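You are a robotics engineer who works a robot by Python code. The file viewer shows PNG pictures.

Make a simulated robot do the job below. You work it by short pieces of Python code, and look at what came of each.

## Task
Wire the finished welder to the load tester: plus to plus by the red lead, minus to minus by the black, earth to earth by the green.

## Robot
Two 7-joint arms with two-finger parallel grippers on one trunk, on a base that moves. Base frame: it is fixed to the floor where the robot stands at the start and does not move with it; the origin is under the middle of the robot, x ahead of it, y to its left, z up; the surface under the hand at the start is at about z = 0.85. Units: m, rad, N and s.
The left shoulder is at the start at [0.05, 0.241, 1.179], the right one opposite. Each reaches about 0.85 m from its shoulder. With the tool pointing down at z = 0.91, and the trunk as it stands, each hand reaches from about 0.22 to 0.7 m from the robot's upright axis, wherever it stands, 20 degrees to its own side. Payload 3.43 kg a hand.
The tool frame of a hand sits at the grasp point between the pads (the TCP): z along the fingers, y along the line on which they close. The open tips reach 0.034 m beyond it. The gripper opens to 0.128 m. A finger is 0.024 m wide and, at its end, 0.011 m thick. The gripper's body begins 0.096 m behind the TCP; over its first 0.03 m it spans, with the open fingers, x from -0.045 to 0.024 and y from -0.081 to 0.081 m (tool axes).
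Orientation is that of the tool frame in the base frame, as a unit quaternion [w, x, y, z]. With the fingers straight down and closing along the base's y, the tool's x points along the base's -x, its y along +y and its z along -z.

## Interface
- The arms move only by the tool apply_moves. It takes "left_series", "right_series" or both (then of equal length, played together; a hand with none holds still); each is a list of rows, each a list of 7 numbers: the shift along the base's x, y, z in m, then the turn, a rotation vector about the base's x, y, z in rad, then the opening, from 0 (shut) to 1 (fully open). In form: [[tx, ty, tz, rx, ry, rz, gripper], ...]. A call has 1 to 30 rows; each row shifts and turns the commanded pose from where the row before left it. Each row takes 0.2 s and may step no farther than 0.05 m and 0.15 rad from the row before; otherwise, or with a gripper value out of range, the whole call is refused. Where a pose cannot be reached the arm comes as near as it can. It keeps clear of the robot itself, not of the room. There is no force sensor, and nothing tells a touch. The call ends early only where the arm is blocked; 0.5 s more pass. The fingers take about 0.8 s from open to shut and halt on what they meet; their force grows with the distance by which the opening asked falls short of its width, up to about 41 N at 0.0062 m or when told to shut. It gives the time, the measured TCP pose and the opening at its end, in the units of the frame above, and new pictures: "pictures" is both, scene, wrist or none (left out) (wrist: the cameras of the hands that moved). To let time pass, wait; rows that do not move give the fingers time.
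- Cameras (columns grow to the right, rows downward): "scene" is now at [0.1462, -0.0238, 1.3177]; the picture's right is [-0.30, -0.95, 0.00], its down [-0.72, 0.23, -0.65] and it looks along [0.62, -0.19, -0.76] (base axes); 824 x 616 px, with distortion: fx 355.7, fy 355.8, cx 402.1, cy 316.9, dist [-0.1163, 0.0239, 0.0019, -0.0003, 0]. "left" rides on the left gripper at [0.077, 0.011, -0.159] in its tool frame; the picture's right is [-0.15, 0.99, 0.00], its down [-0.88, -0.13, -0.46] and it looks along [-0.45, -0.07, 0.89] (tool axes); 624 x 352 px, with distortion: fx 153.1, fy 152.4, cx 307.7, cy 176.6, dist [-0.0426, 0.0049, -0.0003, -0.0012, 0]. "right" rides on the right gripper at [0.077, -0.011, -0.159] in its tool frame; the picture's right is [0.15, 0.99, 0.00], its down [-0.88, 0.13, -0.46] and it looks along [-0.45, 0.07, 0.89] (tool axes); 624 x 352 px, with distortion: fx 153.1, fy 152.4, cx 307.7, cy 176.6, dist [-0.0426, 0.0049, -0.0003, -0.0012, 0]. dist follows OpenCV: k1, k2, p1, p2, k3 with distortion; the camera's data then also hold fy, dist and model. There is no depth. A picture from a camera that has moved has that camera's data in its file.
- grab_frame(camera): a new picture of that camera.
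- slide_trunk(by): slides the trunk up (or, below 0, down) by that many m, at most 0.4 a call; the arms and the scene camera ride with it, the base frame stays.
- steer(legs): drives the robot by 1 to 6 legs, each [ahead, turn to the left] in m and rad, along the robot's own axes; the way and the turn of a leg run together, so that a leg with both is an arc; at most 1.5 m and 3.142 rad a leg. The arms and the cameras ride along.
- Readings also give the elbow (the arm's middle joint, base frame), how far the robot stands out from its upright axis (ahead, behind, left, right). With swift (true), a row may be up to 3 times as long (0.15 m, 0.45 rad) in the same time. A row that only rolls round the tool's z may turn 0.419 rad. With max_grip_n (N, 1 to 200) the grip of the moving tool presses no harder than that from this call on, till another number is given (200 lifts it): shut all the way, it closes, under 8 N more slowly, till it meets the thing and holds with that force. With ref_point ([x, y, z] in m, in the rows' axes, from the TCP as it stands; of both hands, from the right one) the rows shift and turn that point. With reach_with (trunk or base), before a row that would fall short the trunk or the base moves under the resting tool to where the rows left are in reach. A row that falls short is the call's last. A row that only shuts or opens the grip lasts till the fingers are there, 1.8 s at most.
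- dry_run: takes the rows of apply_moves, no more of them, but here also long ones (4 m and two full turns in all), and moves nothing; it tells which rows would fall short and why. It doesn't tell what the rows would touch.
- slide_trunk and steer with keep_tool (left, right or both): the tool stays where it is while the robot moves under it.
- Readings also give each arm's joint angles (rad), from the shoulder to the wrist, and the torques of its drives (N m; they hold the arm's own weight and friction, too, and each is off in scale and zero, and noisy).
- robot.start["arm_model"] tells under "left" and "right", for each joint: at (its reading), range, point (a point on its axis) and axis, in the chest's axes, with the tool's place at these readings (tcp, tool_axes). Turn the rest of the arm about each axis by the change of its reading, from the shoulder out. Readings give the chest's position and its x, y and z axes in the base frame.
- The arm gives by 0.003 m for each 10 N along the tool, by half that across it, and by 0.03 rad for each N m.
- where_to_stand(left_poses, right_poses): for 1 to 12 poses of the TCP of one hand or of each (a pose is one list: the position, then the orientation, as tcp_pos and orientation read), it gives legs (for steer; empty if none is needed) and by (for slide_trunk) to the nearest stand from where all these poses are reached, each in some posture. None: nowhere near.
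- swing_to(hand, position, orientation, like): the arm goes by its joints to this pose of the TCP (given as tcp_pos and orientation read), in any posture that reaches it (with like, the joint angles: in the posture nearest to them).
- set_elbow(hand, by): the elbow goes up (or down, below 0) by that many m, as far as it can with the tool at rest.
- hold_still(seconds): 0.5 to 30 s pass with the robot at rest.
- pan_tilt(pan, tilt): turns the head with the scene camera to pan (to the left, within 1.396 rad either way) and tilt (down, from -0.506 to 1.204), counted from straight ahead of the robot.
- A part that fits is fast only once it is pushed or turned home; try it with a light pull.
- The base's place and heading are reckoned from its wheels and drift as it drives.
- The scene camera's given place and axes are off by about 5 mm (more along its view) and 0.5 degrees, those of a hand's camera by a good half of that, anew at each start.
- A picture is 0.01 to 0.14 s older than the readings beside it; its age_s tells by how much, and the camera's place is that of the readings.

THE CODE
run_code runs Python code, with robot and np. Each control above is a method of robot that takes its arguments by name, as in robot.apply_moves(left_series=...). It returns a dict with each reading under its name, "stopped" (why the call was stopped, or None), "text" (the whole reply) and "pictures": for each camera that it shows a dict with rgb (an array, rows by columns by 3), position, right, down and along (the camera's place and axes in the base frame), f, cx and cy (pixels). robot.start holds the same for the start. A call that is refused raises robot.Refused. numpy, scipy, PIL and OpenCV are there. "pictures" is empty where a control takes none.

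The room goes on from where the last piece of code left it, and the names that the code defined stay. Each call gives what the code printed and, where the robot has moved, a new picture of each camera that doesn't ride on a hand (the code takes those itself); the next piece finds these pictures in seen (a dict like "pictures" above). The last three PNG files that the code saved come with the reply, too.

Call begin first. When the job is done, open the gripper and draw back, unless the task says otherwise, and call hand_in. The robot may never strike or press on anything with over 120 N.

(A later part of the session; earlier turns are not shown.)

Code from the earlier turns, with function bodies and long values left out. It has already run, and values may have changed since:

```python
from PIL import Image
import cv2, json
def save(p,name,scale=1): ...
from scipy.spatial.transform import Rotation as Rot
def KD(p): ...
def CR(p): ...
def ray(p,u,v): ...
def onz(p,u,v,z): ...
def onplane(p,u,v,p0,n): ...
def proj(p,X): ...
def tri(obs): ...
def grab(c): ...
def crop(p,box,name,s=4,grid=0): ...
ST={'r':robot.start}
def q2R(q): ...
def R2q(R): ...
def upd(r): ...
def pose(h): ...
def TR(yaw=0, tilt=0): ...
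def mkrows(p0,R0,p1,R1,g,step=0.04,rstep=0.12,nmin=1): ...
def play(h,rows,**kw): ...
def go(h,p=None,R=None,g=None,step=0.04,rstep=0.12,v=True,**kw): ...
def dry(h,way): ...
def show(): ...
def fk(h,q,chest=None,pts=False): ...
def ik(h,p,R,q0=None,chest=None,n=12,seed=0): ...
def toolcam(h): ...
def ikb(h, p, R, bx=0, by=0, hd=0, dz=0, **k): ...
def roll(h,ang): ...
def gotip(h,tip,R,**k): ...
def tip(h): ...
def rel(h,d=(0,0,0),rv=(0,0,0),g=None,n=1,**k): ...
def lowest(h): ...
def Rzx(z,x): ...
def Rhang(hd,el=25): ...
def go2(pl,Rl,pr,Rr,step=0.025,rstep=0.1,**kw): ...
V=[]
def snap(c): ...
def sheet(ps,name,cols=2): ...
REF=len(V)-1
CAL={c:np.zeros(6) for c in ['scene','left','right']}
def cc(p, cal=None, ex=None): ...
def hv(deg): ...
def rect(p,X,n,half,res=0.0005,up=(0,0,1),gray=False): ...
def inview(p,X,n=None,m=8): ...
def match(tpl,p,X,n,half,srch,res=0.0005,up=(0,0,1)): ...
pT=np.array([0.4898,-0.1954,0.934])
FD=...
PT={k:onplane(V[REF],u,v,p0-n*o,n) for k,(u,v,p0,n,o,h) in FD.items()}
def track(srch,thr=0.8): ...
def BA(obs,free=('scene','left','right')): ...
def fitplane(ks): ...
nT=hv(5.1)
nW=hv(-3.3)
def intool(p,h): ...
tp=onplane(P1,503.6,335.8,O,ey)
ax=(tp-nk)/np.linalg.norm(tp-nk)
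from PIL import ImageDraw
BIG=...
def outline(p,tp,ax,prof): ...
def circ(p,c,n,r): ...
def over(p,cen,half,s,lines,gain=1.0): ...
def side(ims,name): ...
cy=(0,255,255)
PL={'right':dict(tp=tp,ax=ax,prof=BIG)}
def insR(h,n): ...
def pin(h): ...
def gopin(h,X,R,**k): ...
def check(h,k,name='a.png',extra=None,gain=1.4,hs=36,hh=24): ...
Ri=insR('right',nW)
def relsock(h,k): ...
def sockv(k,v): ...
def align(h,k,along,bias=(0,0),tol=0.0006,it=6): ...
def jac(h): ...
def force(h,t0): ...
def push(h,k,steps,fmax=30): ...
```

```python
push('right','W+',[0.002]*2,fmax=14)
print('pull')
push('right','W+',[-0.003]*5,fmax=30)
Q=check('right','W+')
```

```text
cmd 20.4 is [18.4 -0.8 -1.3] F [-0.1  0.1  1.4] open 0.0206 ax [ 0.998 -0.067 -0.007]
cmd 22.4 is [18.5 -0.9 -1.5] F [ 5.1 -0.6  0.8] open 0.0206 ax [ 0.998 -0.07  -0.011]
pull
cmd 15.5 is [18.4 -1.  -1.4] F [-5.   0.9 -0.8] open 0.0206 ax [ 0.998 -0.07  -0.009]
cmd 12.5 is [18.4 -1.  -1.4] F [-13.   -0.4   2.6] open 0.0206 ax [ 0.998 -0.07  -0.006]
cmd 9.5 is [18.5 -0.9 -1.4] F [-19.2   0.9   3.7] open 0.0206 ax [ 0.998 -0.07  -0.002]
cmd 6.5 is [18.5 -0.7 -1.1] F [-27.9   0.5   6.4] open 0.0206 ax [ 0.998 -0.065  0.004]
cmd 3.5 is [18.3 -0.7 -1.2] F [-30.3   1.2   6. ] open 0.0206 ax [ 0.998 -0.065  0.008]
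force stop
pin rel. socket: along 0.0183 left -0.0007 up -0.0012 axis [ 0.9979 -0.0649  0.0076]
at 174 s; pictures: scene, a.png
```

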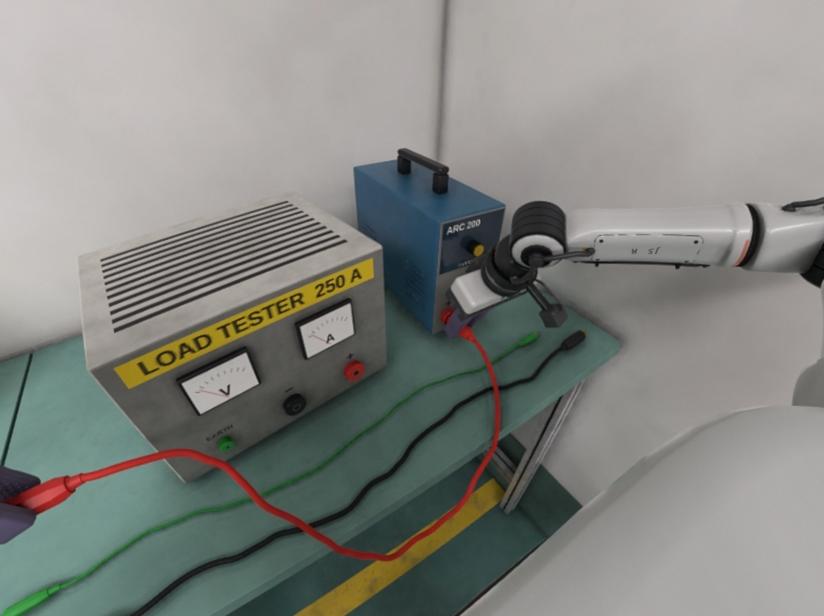

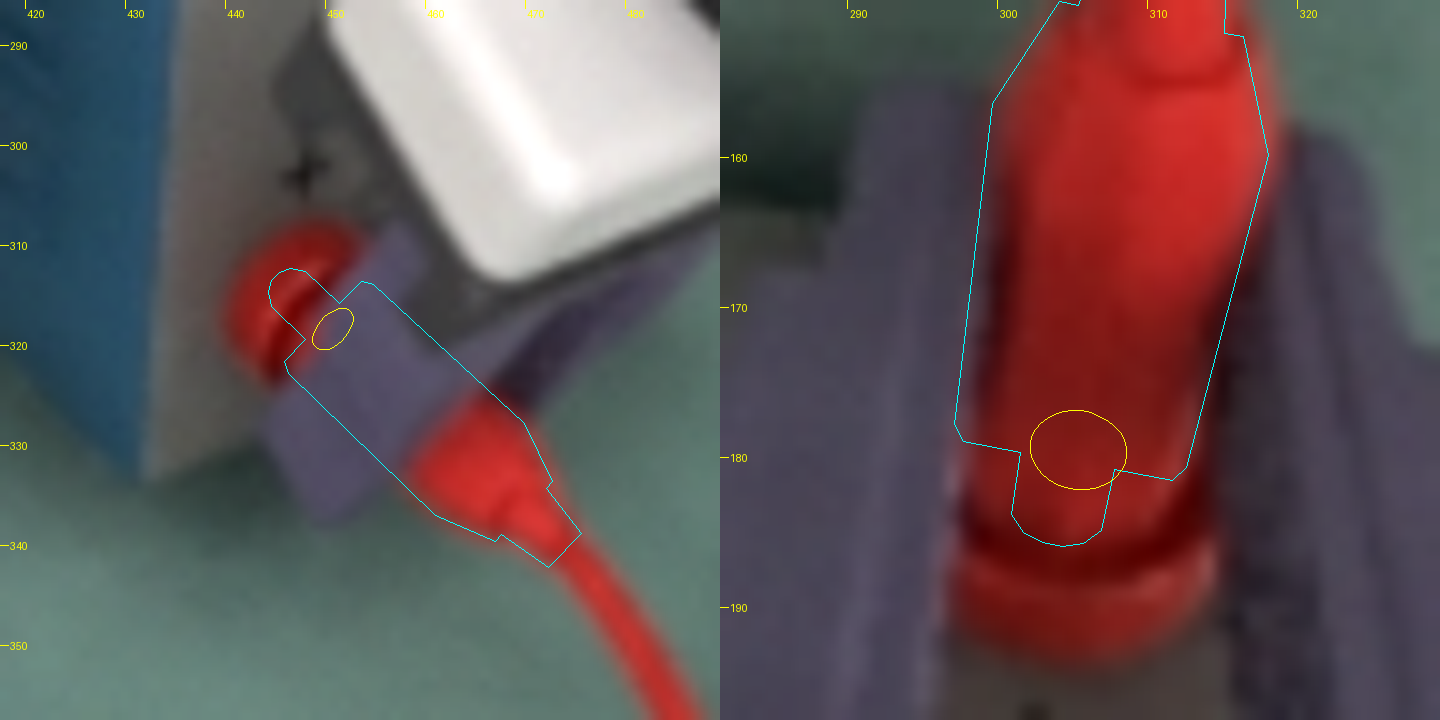

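```python
push('right','W+',[-0.0015]*2,fmax=30)
print(relsock('right','W+'))
```

```text
cmd 16.8 is [18.8 -0.7 -0.8] F [-5.9 -0.1  2.2] open 0.0206 ax [ 0.998 -0.065  0.01 ]
cmd 15.3 is [18.  -1.1 -0.5] F [-3.9 -0.5  0.2] open 0.0206 ax [ 0.998 -0.065  0.012]
[ 0.018  -0.0011 -0.0005]
at 175 s; pictures: scene
```

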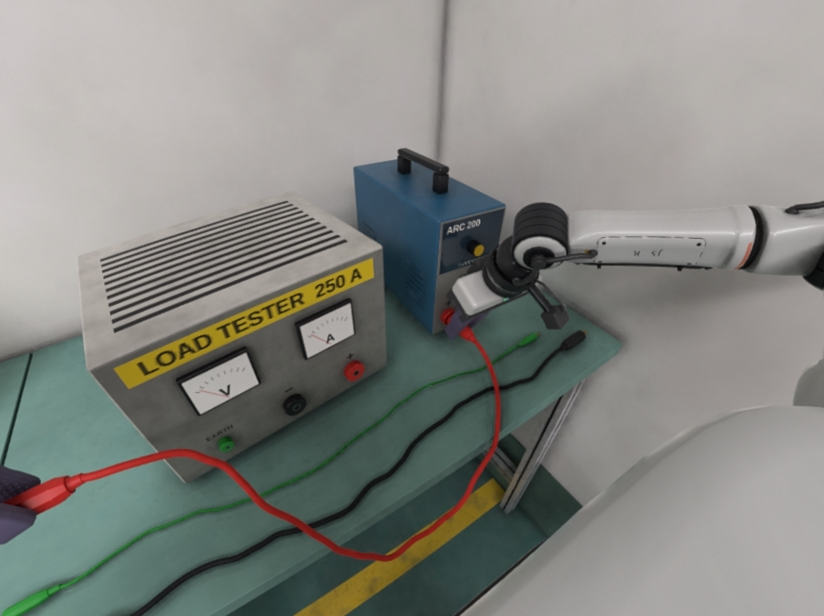

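```python
push('right','W+',[0.005,0.005,0.004],fmax=40)
push('right','W+',[-0.004,-0.004],fmax=40)
rel('right',g=0.33);print(ST['r']['right_opening'])
p,R=pose('right');rel('right',-R[:,2]*0.06,n=4)
go('right',[0.38,-0.33,1.0],TR(-25,28),step=0.025)
R4=cc(snap('right'));S8=cc(snap('scene'))
X=PT['W+']+nW*0.0145
side([over(S8,proj(S8,X-nW*0.03)[0],40,9,[(outline(S8,X,nW,BIG),cy)]),over(R4,proj(R4,X-nW*0.03)[0],36,10,[(outline(R4,X,nW,BIG),cy)],1.3)],'a.png')
```

```text
cmd 23.0 is [17.9 -1.1 -0.6] F [ 5.9 -0.7  0.8] open 0.0206 ax [ 0.998 -0.068  0.006]
cmd 28.0 is [17.9 -1.  -0.7] F [17.7  1.3 -3. ] open 0.0206 ax [ 0.998 -0.068 -0.001]
cmd 32.0 is [19.8  0.1 -0.7] F [25.7  1.2 -7.2] open 0.0206 ax [ 0.998 -0.069 -0.005]
cmd 15.8 is [19.8  0.1 -0.7] F [-8.3 -1.   5.2] open 0.0206 ax [ 0.998 -0.067 -0.003]
cmd 11.8 is [19.8 -0.1 -0.7] F [-18.3   0.8   7.1] open 0.0206 ax [ 0.998 -0.07  -0.   ]
0.0424
right at [ 0.3802 -0.329   1.0016] err [0.0002 0.001  0.0016] rot err [ 0.0751 -0.2315  0.1503] open 0.0424
at 181 s; pictures: scene, a.png
```

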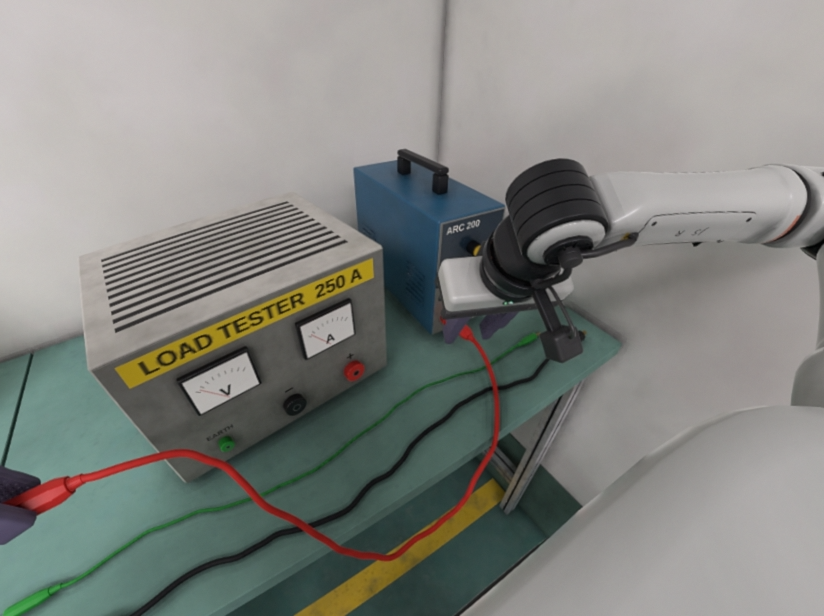

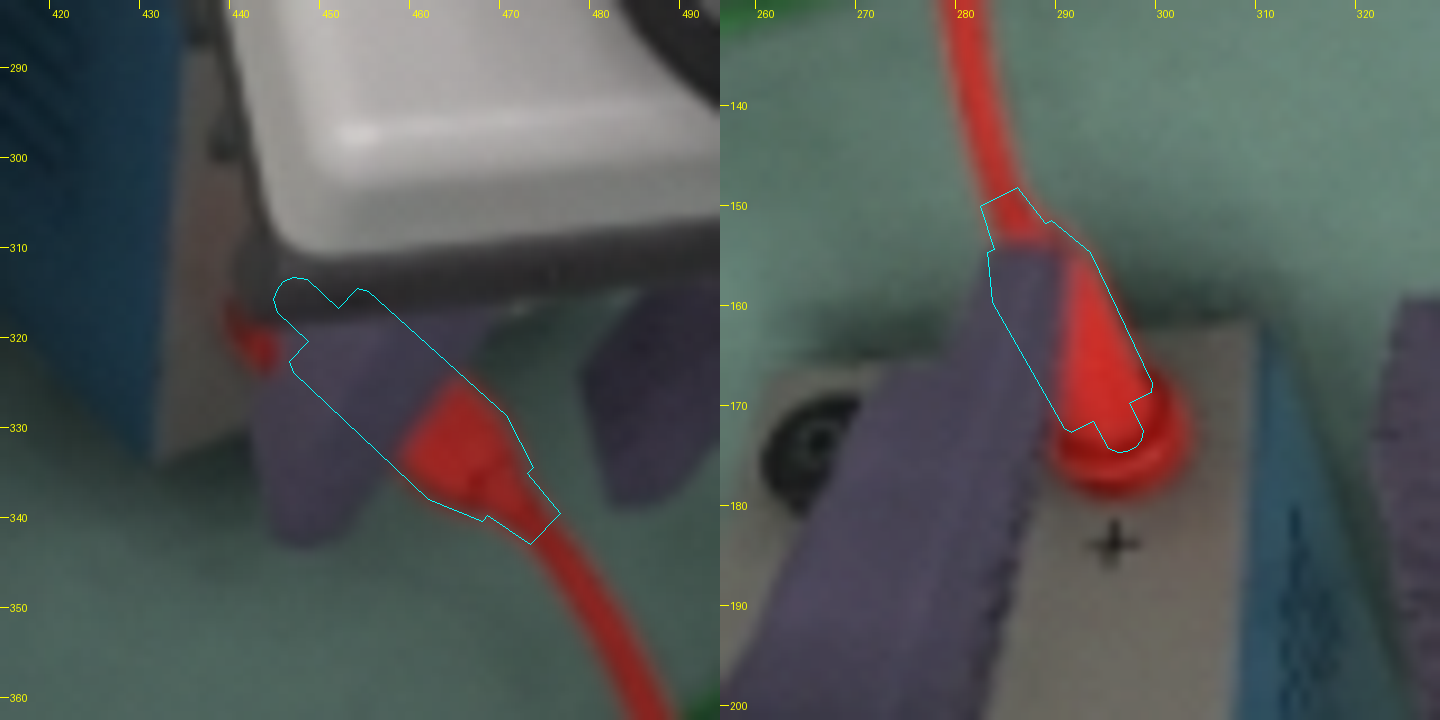

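```python
def topview(p,name,x0=0.27,x1=0.62,y0=-0.70,y1=0.36,z=0.857,res=0.0007):
    xs=np.arange(x1,x0,-res);ys=np.arange(y1,y0,-res);Y,X=np.meshgrid(ys,xs)
    uv=proj(p,np.stack([X,Y,X*0+z],-1).reshape(-1,3)).reshape(X.shape+(2,)).astype(np.float32)
    im=Image.fromarray(cv2.remap(p['rgb'],uv[...,0],uv[...,1],cv2.INTER_CUBIC));d=ImageDraw.Draw(im)
    st=0.05 if res>0.0004 else 0.02
    for x in np.arange(np.ceil(x0/st)*st,x1,st):
        for y in np.arange(np.ceil(y0/st)*st,y1,st):
            a,b=(y1-y)/res,(x1-x)/res;d.line([(a-2,b),(a+2,b)],fill=(255,255,0));d.line([(a,b-2),(a,b+2)],fill=(255,255,0))
        d.text((0,(x1-x)/res-5),'%.2f'%x,fill=(255,255,0))
    for y in np.arange(np.ceil(y0/st)*st,y1,st): d.text(((y1-y)/res-12,0),'%.2f'%y,fill=(255,255,0))
    if name: im.save(name)
    return im
topview(cc(V[REF]),'a.png')
```

```text
at 181 s; pictures: a.png
```

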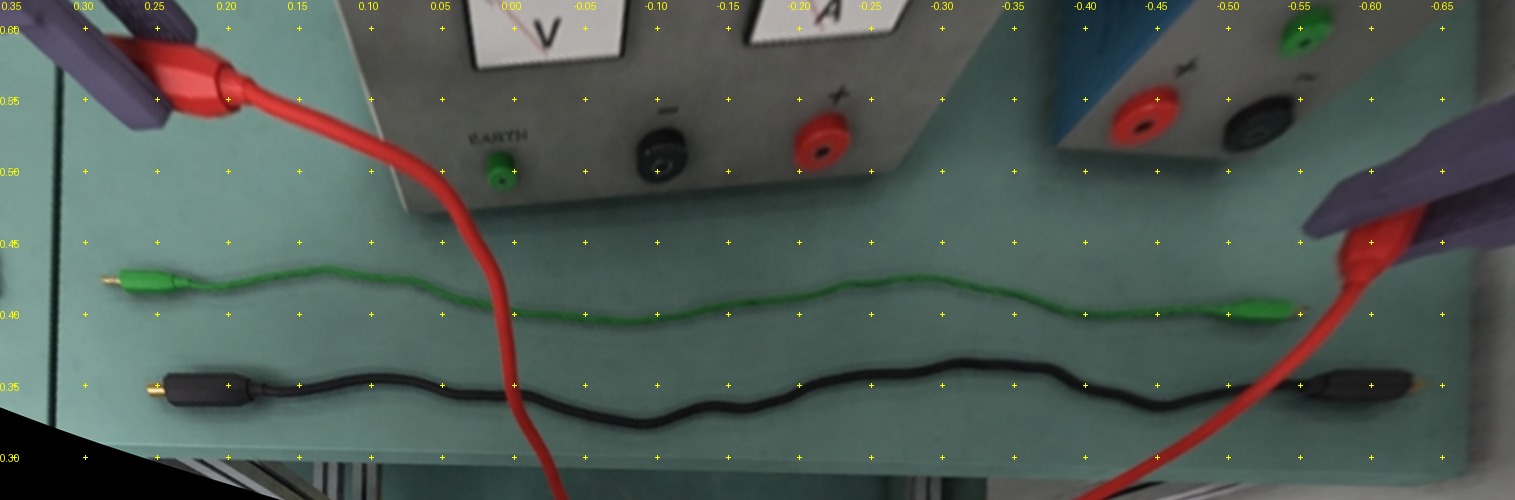

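```python
go('right',[0.36,-0.36,1.08],TR(0,20),step=0.03)
upd(robot.pan_tilt(pan=0.0,tilt=0.8))
Rp=TR(-90,13)
gotip('left',[0.39,0.135,0.93],Rp,step=0.02)
gotip('left',[0.39,0.135,0.875],Rp,step=0.01)
L6=snap('left');save(L6,'a.png',2)
```

```text
right at [ 0.361  -0.3615  1.0813] err [ 0.001  -0.0015  0.0013] rot err [-0.093  -0.2816 -0.1328] open 0.0424
left at [0.3907 0.1424 0.9624] err [ 0.0007 -0.0002 -0.0007] rot err [-0.3156 -0.0092 -0.0805] open 0.0192
left at [0.3905 0.1419 0.909 ] err [ 0.0005 -0.0007  0.0009] rot err [ 0.257   0.0621 -0.1701] open 0.0192
at 187 s; pictures: scene, a.png
```

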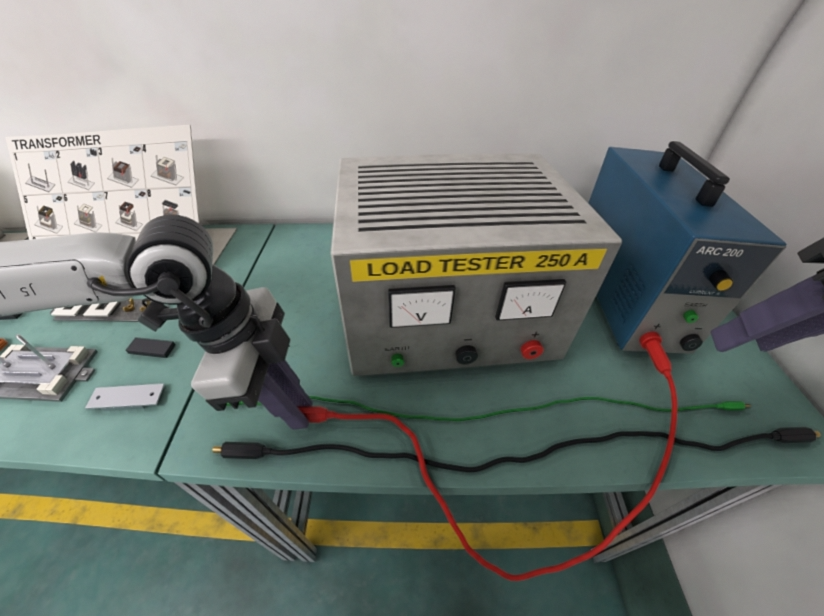

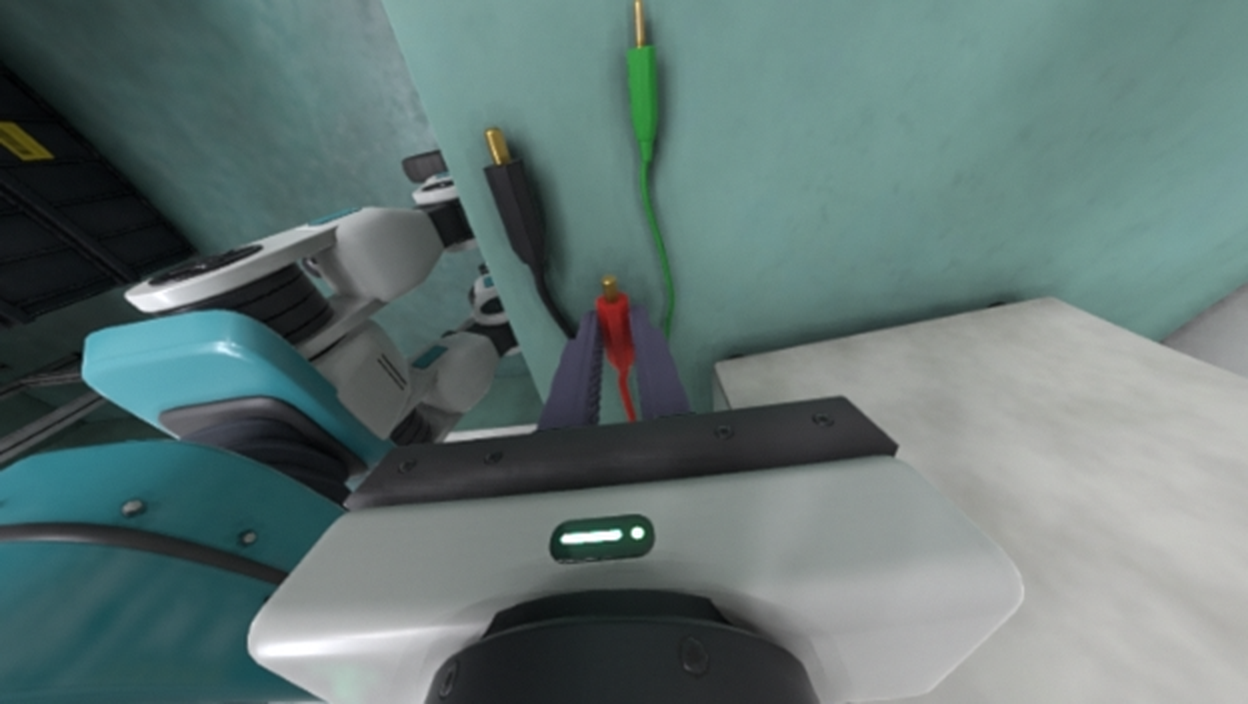

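```python
gotip('left',[0.39,0.15,0.866],Rp,step=0.008)
gotip('left',[0.39,0.15,0.857],Rp,step=0.004)
print(lowest('left'))
rel('left',g=0.2);print(ST['r']['left_opening'])
upd(robot.hold_still(seconds=1))
L6=snap('left');crop(L6,(230,80,390,220),'a.png',6,20)
```

```text
left at [0.3898 0.1581 0.8976] err [-0.0002  0.0005 -0.0015] rot err [ 0.248  -0.053   0.2508] open 0.0192
left at [0.3895 0.1582 0.8915] err [-0.0005  0.0006  0.0014] rot err [-0.2444 -0.0622  0.1703] open 0.0192
0.8556328620125238
0.0256
at 191 s; pictures: scene, a.png
```

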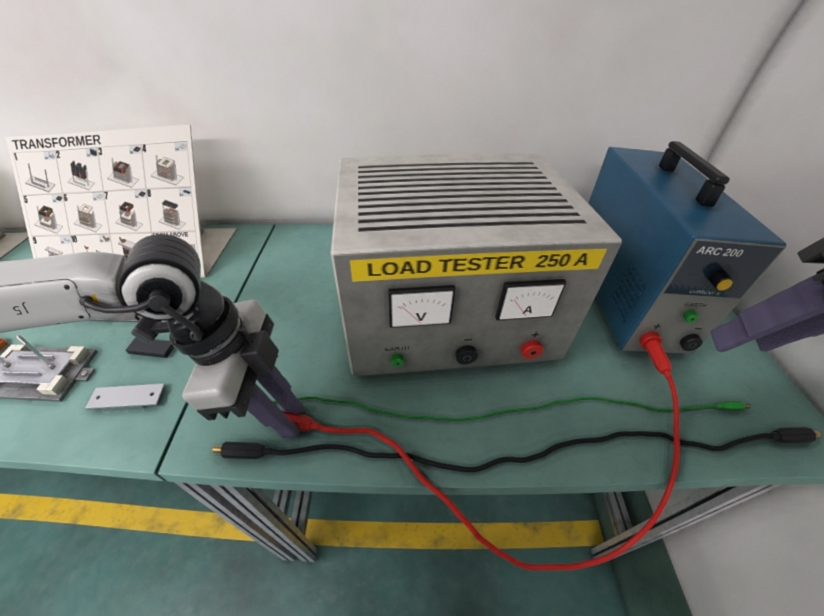

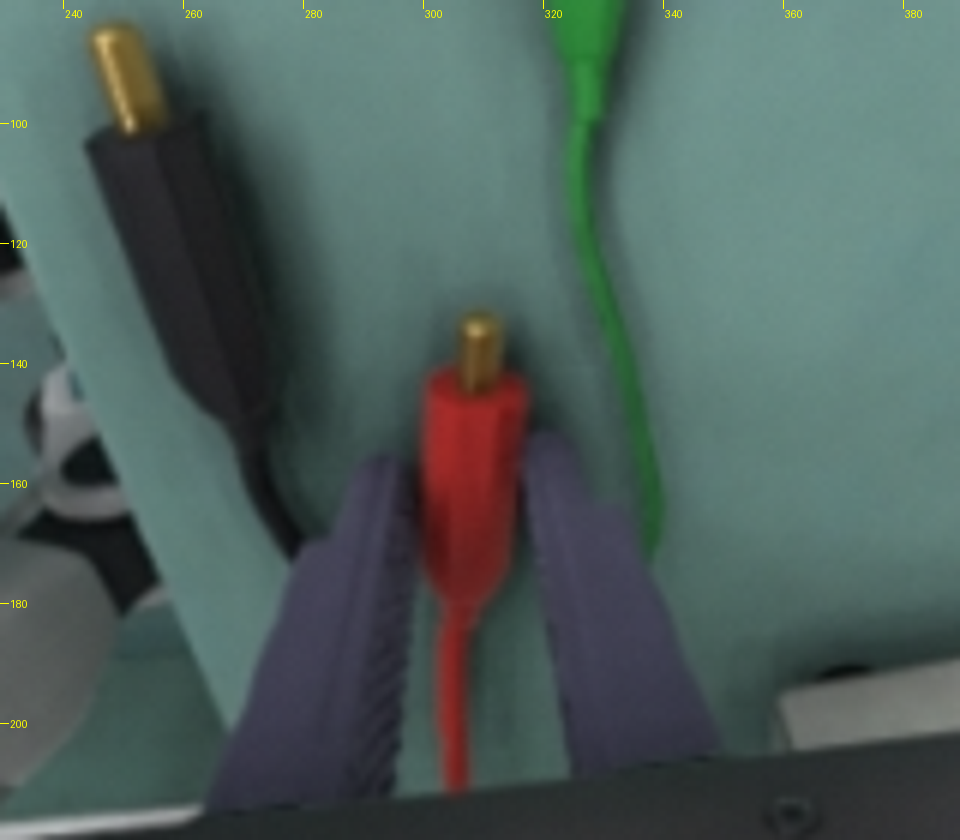

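```python
rel('left',g=0.25);rel('left',g=0.31);print(ST['r']['left_opening'])
upd(robot.hold_still(seconds=1))
L6=snap('left');crop(L6,(230,80,390,220),'a.png',6,20)
```

```text
0.0396
at 193 s; pictures: scene, a.png
```

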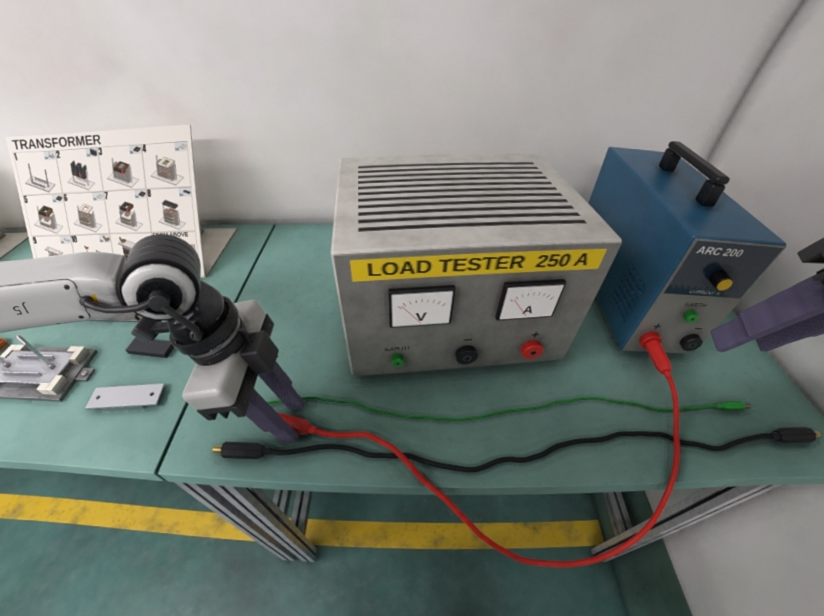

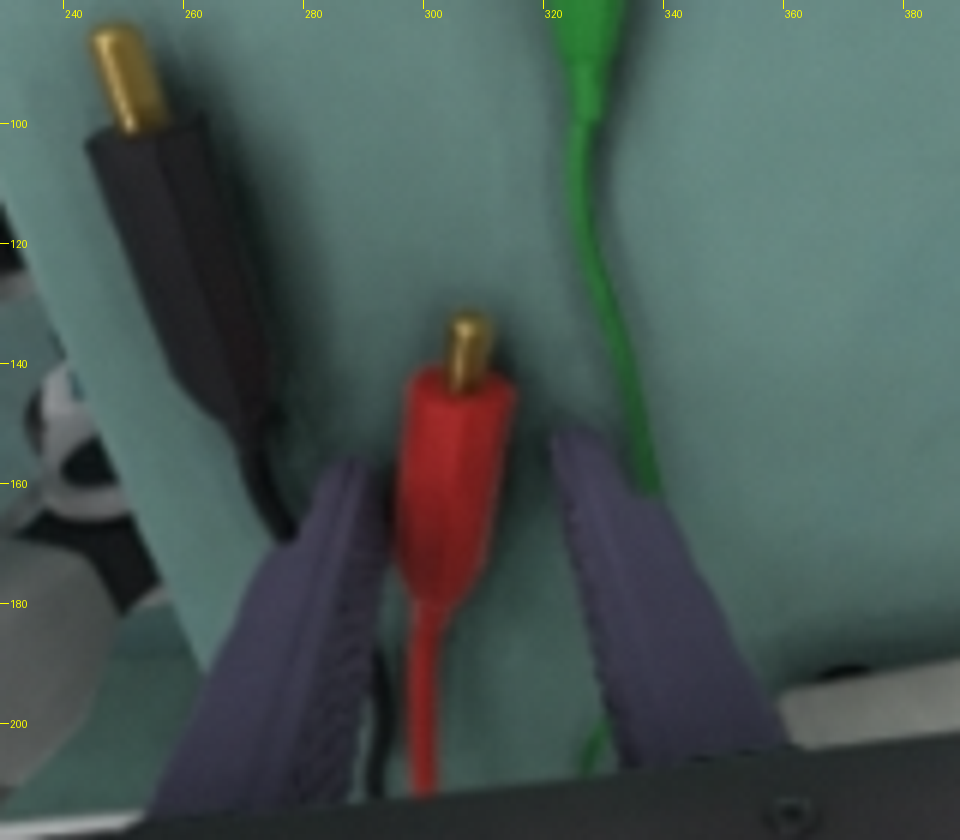

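```python
ims=[]
for i in range(2):
    rel('left',(-0.004,0,0),(0,0,-0.1));upd(robot.hold_still(seconds=1))
    q=cc(snap('left'));ims.append(topview(q,None,0.33,0.45,0.08,0.22,0.861,0.0002))
side(ims,'a.png')
```

```text
at 197 s; pictures: scene, a.png
```

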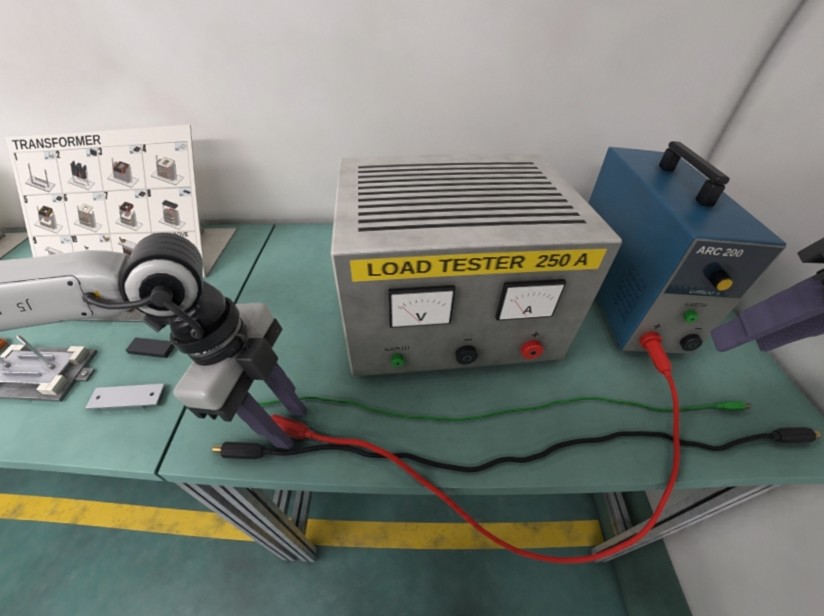

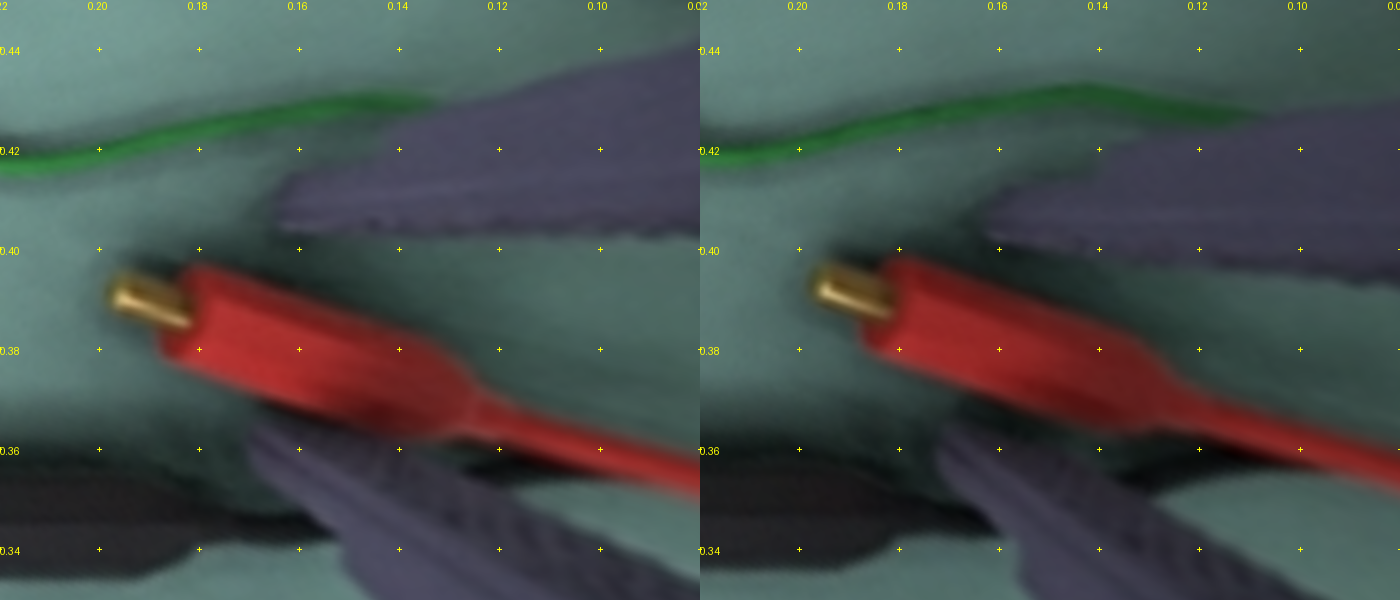

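```python
Rp=TR(-109,13)
gotip('left',[0.379,0.153,0.857],Rp,step=0.004)
rel('left',g=0.0,max_grip_n=20);print(ST['r']['left_opening'])
rel('left',(0,0,0.005))
rel('left',(0.016,-0.008,0),n=3)
rel('left',(0,0,-0.005))
rel('left',g=0.22);rel('left',g=0.3);upd(robot.hold_still(seconds=1))
q=cc(snap('left'));a=topview(q,None,0.33,0.45,0.08,0.22,0.861,0.0002)
p,R=pose('left');rel('left',(0,0,0.05),n=4)
q=cc(snap('left'));b=topview(q,None,0.33,0.45,0.08,0.22,0.861,0.0002)
side([a,b],'a.png')
```

```text
left at [0.3815 0.1594 0.8899] err [ 0.     -0.0008 -0.0002] rot err [ 0.2255 -0.0193 -0.2662] open 0.0392
0.0196
at 205 s; pictures: scene, a.png
```

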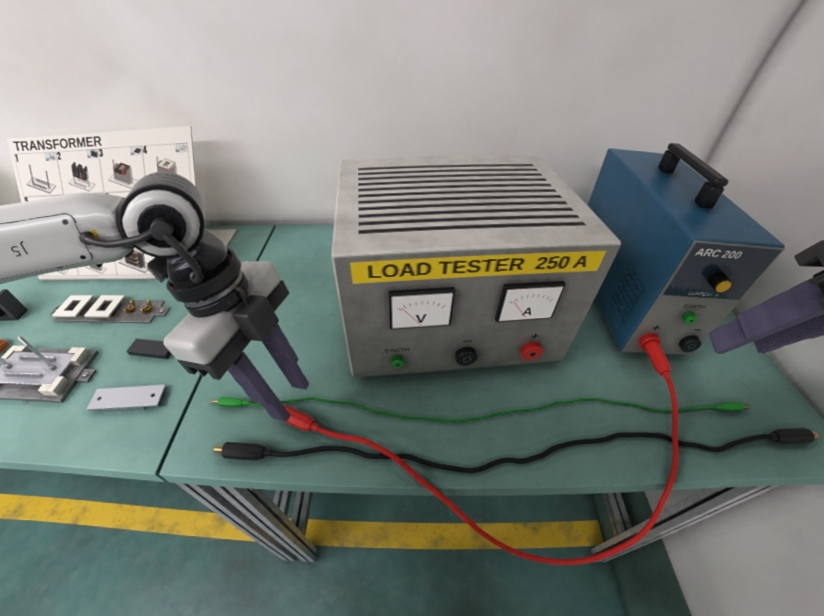

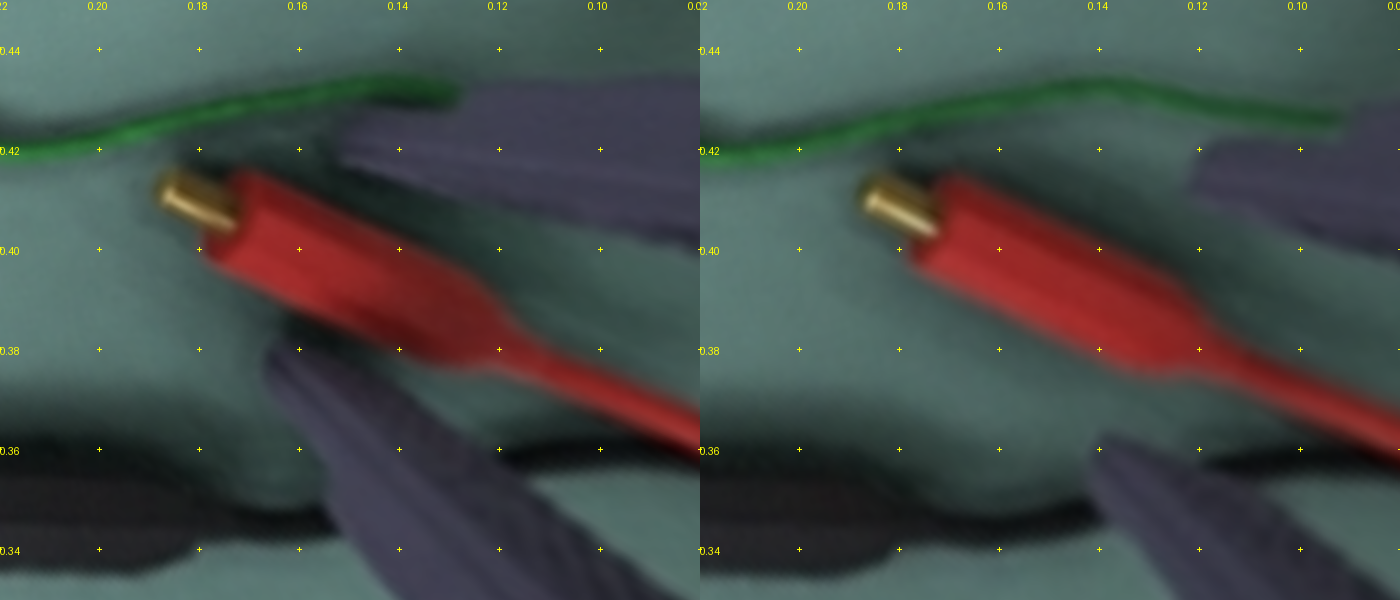

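```python
go('left',[0.38,0.22,1.05],TR(-109,0),step=0.03)
go('left',[0.38,0.22,1.05],TR(170,0),g=0.6)
go('left',[0.38,0.22,1.05],TR(90,0))
go('left',[0.38,0.18,1.02],TR(20,20))
V=[v for v in V[:12]]+[V[16]];REF=12
for p,R in [([0.37,0.12,1.0],TR(0,30)),([0.37,0.02,0.97],TR(10,35)),([0.36,-0.08,0.99],TR(-10,35)),([0.38,-0.15,0.98],TR(25,25)),([0.37,-0.03,1.04],TR(45,25))]:
    t=dry('left',[(p,R)])
    if 'every' not in t: print(p,t);continue
    go('left',p,R,step=0.03);upd(robot.hold_still(seconds=0.5));V.append(snap('left'))
sheet([v for v in V if v['cam']=='left'],'a.png')
```

```text
left at [0.3783 0.2229 1.05  ] err [-0.0017  0.0029  0.    ] rot err [-0.1598  0.0267 -0.3776] open 0.0384
left at [0.3794 0.2173 1.0499] err [-0.0006 -0.0027 -0.0001] rot err [0.1342 0.2184 0.13  ] open 0.0765
left at [0.3786 0.2219 1.0506] err [-0.0014  0.0019  0.0006] rot err [-0.3242 -0.1621 -0.1621] open 0.0765
left at [0.3797 0.179  1.0206] err [-0.0003 -0.001   0.0006] rot err [ 0.283  -0.175  -0.1971] open 0.0765
left at [0.3709 0.1197 1.0002] err [ 0.0009 -0.0003  0.0002] rot err [-0.1997  0.2036  0.3025] open 0.0765
left at [0.3707 0.0201 0.9723] err [0.0007 0.0001 0.0023] rot err [-0.0607 -0.3105  0.2004] open 0.0765
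left at [ 0.3594 -0.0807  0.9869] err [-0.0006 -0.0007 -0.0031] rot err [ 0.4399 -0.1993  0.1612] open 0.0765
[0.38, -0.15, 0.98] left hand would fall short: row 1 (row 1: the arm would meet the robot's body; short by 0.016 m and 0.122 rad; no clear posture reaches the last pose from here; it does with the tool turned by [-0.209, -0.105, -0.105] rad about the base axes; with reach_with the robot looks for a place from which the rows are in reach)
left at [ 0.3703 -0.0303  1.0393] err [ 0.0003 -0.0003 -0.0007] rot err [-0.3226 -0.1374  0.0774] open 0.0765
at 223 s; pictures: scene, a.png
```

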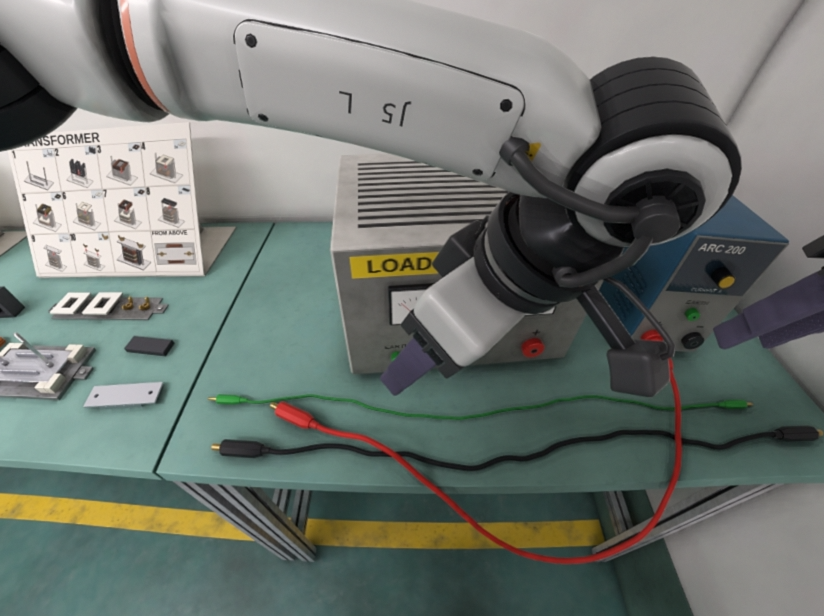

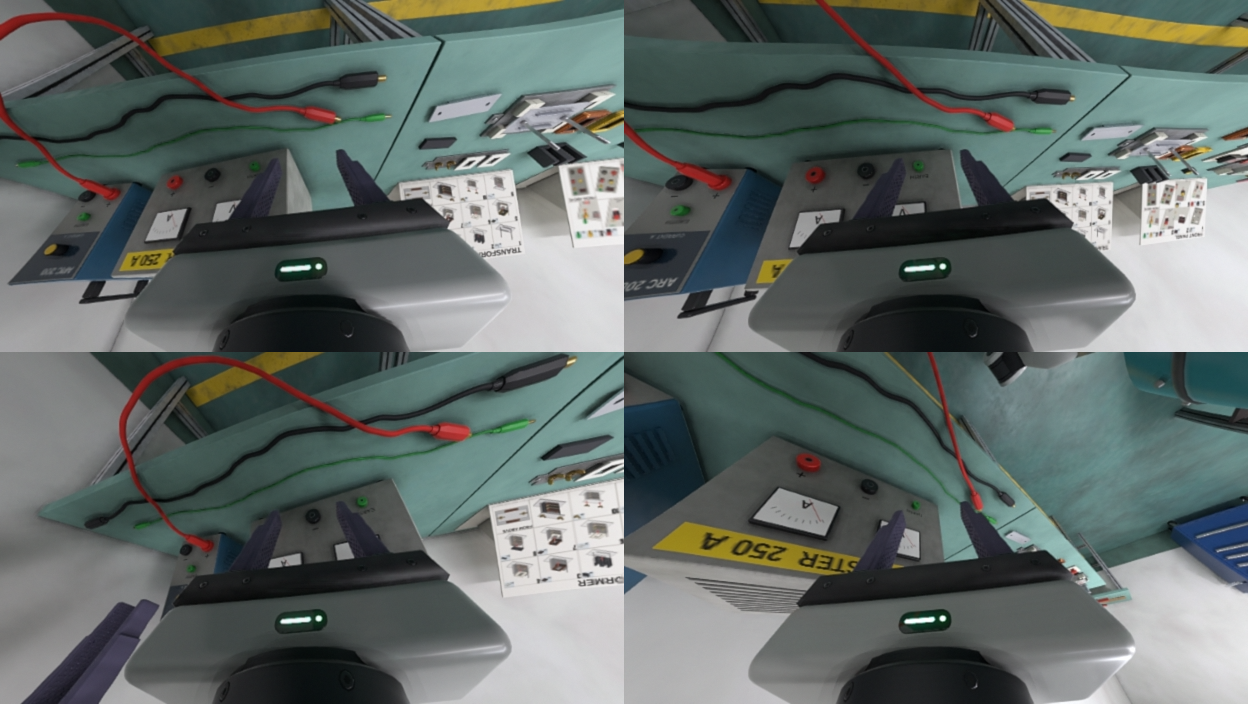

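```python
for it,s in enumerate([0.008,0.003]):
    obs=track(s,0.78);obs=[o for o in obs if not(o[0]=='W+' and o[1]>12)];r,os_,ex=BA(obs);print(CAL)
print([sum(o[1]==i for o in obs) for i in range(len(V))])
for k in ['T+','T-','TE','W+','W-','WE','knob']:print(k,PT[k],len([o for o in obs if o[0]==k]))
for k in FD: FD[k]=FD[k][:3]+((nT if FD[k][2] is pT else nW),)+FD[k][4:]
for t in [15,22]:
    print(t,dry('left',[([0.38,0.13,0.95],TR(65,t)),([0.39,0.14,0.89],TR(65,t)),([0.38,0.05,0.98],TR(30,t)),([0.39,-0.2,0.96],TR(5,t)),([0.395,-0.2,0.93],TR(5,t)),([0.445,-0.197,0.93],TR(5,t))]))
```

```text
n 249 rms 0.16012144754245794 med 0.044300667782010805
{'scene': array([-0.001 ,  0.0066,  0.0075, -0.002 ,  0.0009, -0.0015]), 'left': array([ 0.0007,  0.0024, -0.0033, -0.004 ,  0.0037, -0.0011]), 'right': array([ 0.0033, -0.0005, -0.0014,  0.0014, -0.0035,  0.0045])}
n 255 rms 0.09465497530986924 med 0.04842327848004402
{'scene': array([-0.0005,  0.0063,  0.0074, -0.0022,  0.0005, -0.0015]), 'left': array([ 0.0003,  0.0022, -0.004 , -0.0052,  0.0048, -0.0017]), 'right': array([ 0.003 , -0.0003, -0.0014,  0.0015, -0.0032,  0.0045])}
[17, 23, 15, 10, 10, 10, 11, 11, 13, 20, 22, 23, 26, 14, 12, 6, 12]
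T+ [ 0.4735 -0.1943  0.9063] 12
T- [ 0.4645 -0.0947  0.9067] 11
TE [0.4565 0.005  0.905 ] 10
W+ [ 0.4936 -0.3983  0.901 ] 9
W- [ 0.4885 -0.4705  0.9009] 4
WE [ 0.4908 -0.4343  0.9594] 7
knob [ 0.4843 -0.4321  1.035 ] 7
15 left hand would fall short: row 4, 5, 6 (row 4: the arm would meet the robot's body; short by 0.039 m and 0.07 rad; no clear posture reaches the last pose from here; it does with the tool turned by [-0.244, -0.017, -0.07] rad about the base axes; with reach_with the robot looks for a place from which the rows are in reach)
22 left hand would fall short: row 4, 5, 6 (row 4: the arm would meet the robot's body; short by 0.051 m and 0.087 rad; no clear posture reaches the last pose from here; it does with the tool turned by [-0.244, -0.017, -0.105] rad about the base axes; with reach_with the robot looks for a place from which the rows are in reach)
at 223 s; pictures: scene
```

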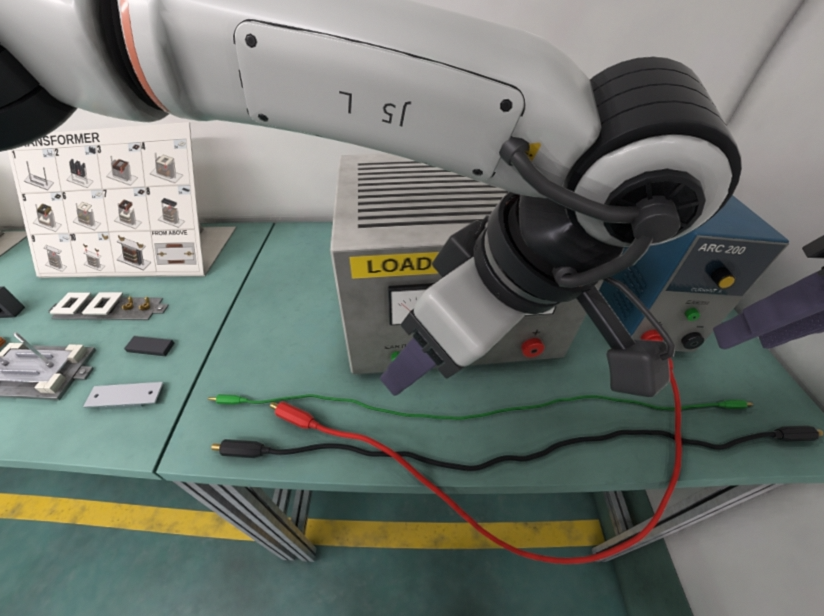

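```python
go('left',[0.38,0.15,1.08],TR(30,15),step=0.03)
go('left',[0.36,0.38,1.08],TR(20,10),step=0.03,g=0.32)
for t in [18,22]:
    print(t,dry('right',[([0.37,-0.1,1.05],TR(20,t)),([0.38,0.11,0.96],TR(65,t)),([0.39,0.135,0.888],TR(65,t)),([0.38,0.05,0.98],TR(30,t)),([0.39,-0.2,0.96],TR(5,t)),([0.395,-0.2,0.93],TR(5,t)),([0.445,-0.197,0.93],TR(5,t))]))
```

```text
left at [0.3787 0.1505 1.0796] err [-0.0013  0.0005 -0.0004] rot err [-0.3634  0.2854 -0.3534] open 0.0765
left at [0.3596 0.3795 1.0825] err [-0.0004 -0.0005  0.0025] rot err [ 0.1501 -0.2255 -0.1051] open 0.0414
18 every row is in reach
22 every row is in reach
at 226 s; pictures: scene
```

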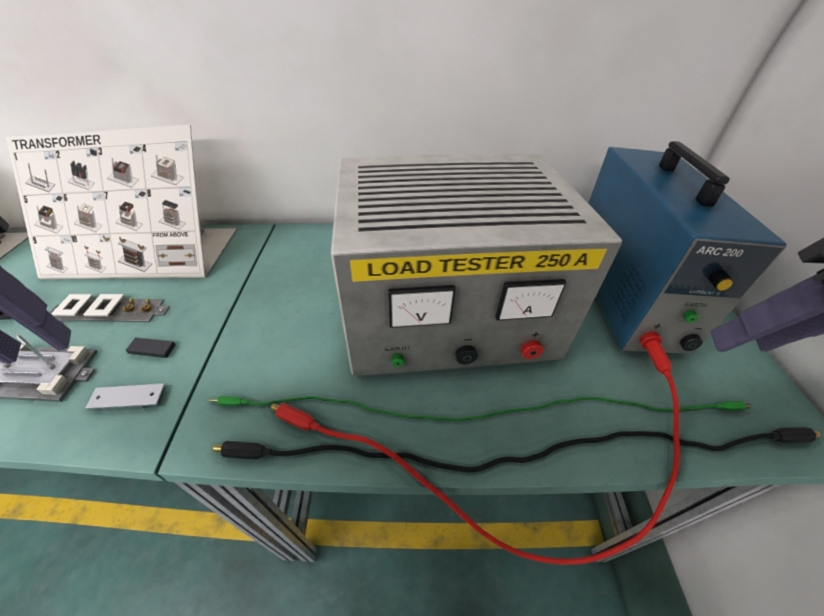

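```python
go('right',[0.37,-0.1,1.05],TR(20,20),g=0.3,step=0.03)
Rp=TR(65,20)
gotip('right',[0.385,0.13,0.93],Rp,step=0.03)
gotip('right',[0.391,0.14,0.895],Rp,step=0.01)
q=cc(snap('right'));a=topview(q,None,0.33,0.45,0.08,0.22,0.8605,0.0002)
q=cc(snap('scene'));b=topview(q,None,0.33,0.45,0.08,0.22,0.8605,0.0002)
side([a,b],'a.png')
```

```text
right at [ 0.3718 -0.0991  1.0481] err [ 0.0018  0.0009 -0.0019] rot err [-0.3608  0.5336  0.0625] open 0.0387
right at [0.3775 0.118  0.9606] err [-0.0026 -0.0015 -0.0013] rot err [ 0.0853 -0.0561  0.279 ] open 0.0387
right at [0.3857 0.131  0.9277] err [-0.0004  0.0015  0.0008] rot err [-0.0355  0.0716 -0.2898] open 0.0387
at 232 s; pictures: scene, a.png
```

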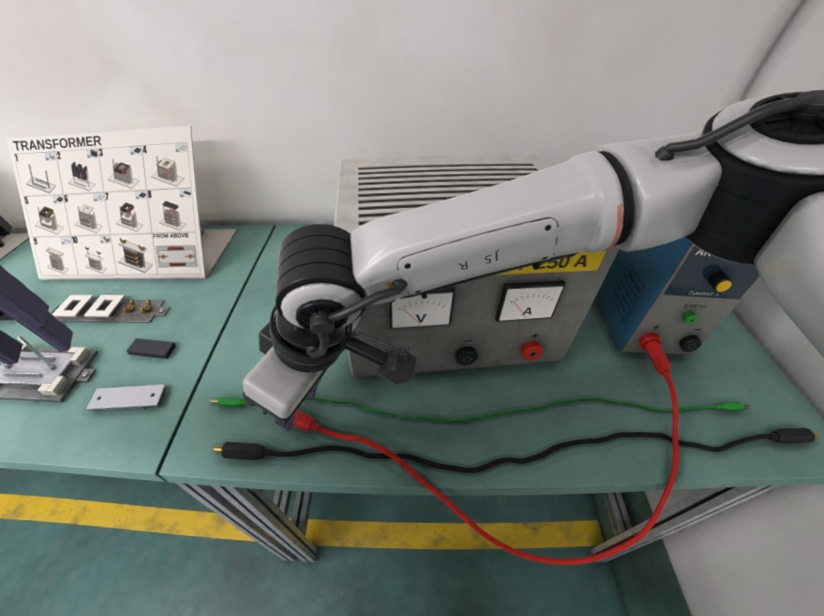

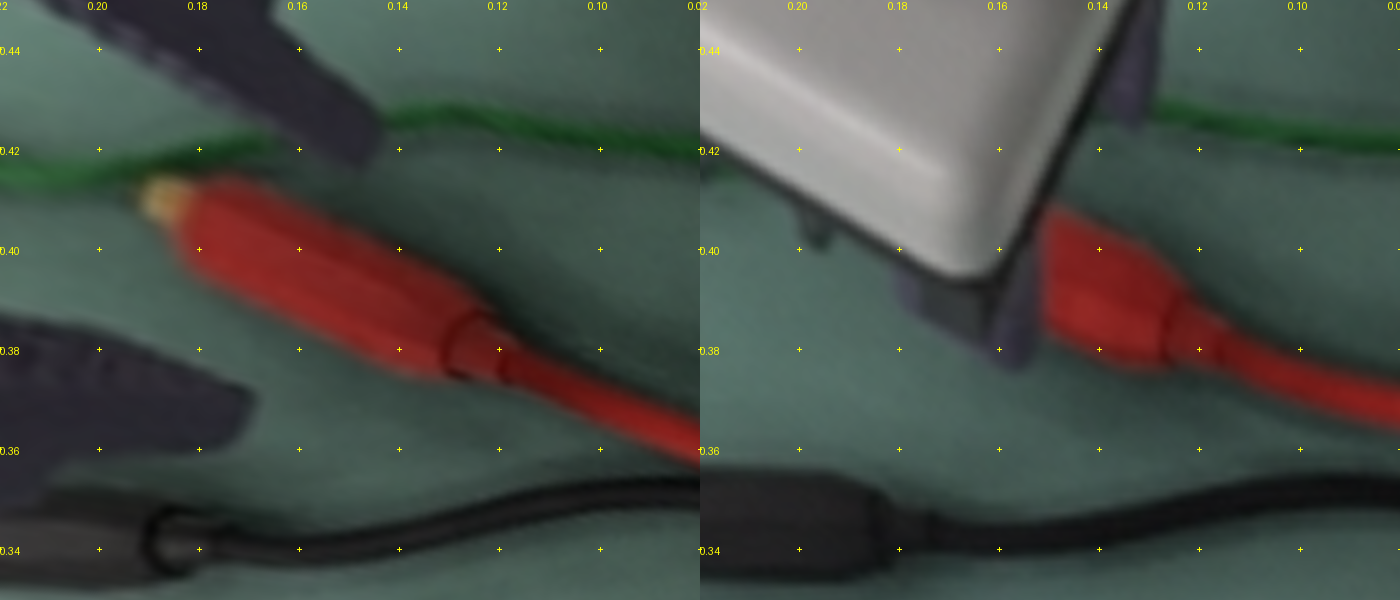

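```python
gotip('right',[0.394,0.153,0.878],Rp,g=0.26,step=0.01)
gotip('right',[0.394,0.153,0.864],Rp,step=0.005)
a=over(cc(snap('right')),(306,166),40,9,[],1.3)
gotip('right',[0.394,0.153,0.856],Rp,step=0.004);print(lowest('right'),ST['r']['right_joint torques'])
r=rel('right',g=0.0,max_grip_n=200);print(r['right_opening'])
rel('right',(0,0,0.05),n=4);print(ST['r']['right_opening'])
b=over(cc(snap('right')),(306,166),40,9,[],1.3);side([a,b],'a.png')
```

```text
right at [0.3892 0.1414 0.9106] err [ 0.0001 -0.0011  0.0007] rot err [-0.0695  0.1128  0.4904] open 0.0337
right at [0.3884 0.1431 0.8966] err [-0.0007  0.0006  0.0007] rot err [ 0.5553  0.1569 -0.0714] open 0.0337
right at [0.3884 0.1434 0.8867] err [-0.0007  0.0009 -0.0012] rot err [ 0.0997 -0.4248 -0.0377] open 0.0337
0.8504823227852217 [12.2, -0.28, 7.82, -1.69, -0.26, -0.4, 0.01]
0.019
0.019
at 237 s; pictures: scene, a.png
```

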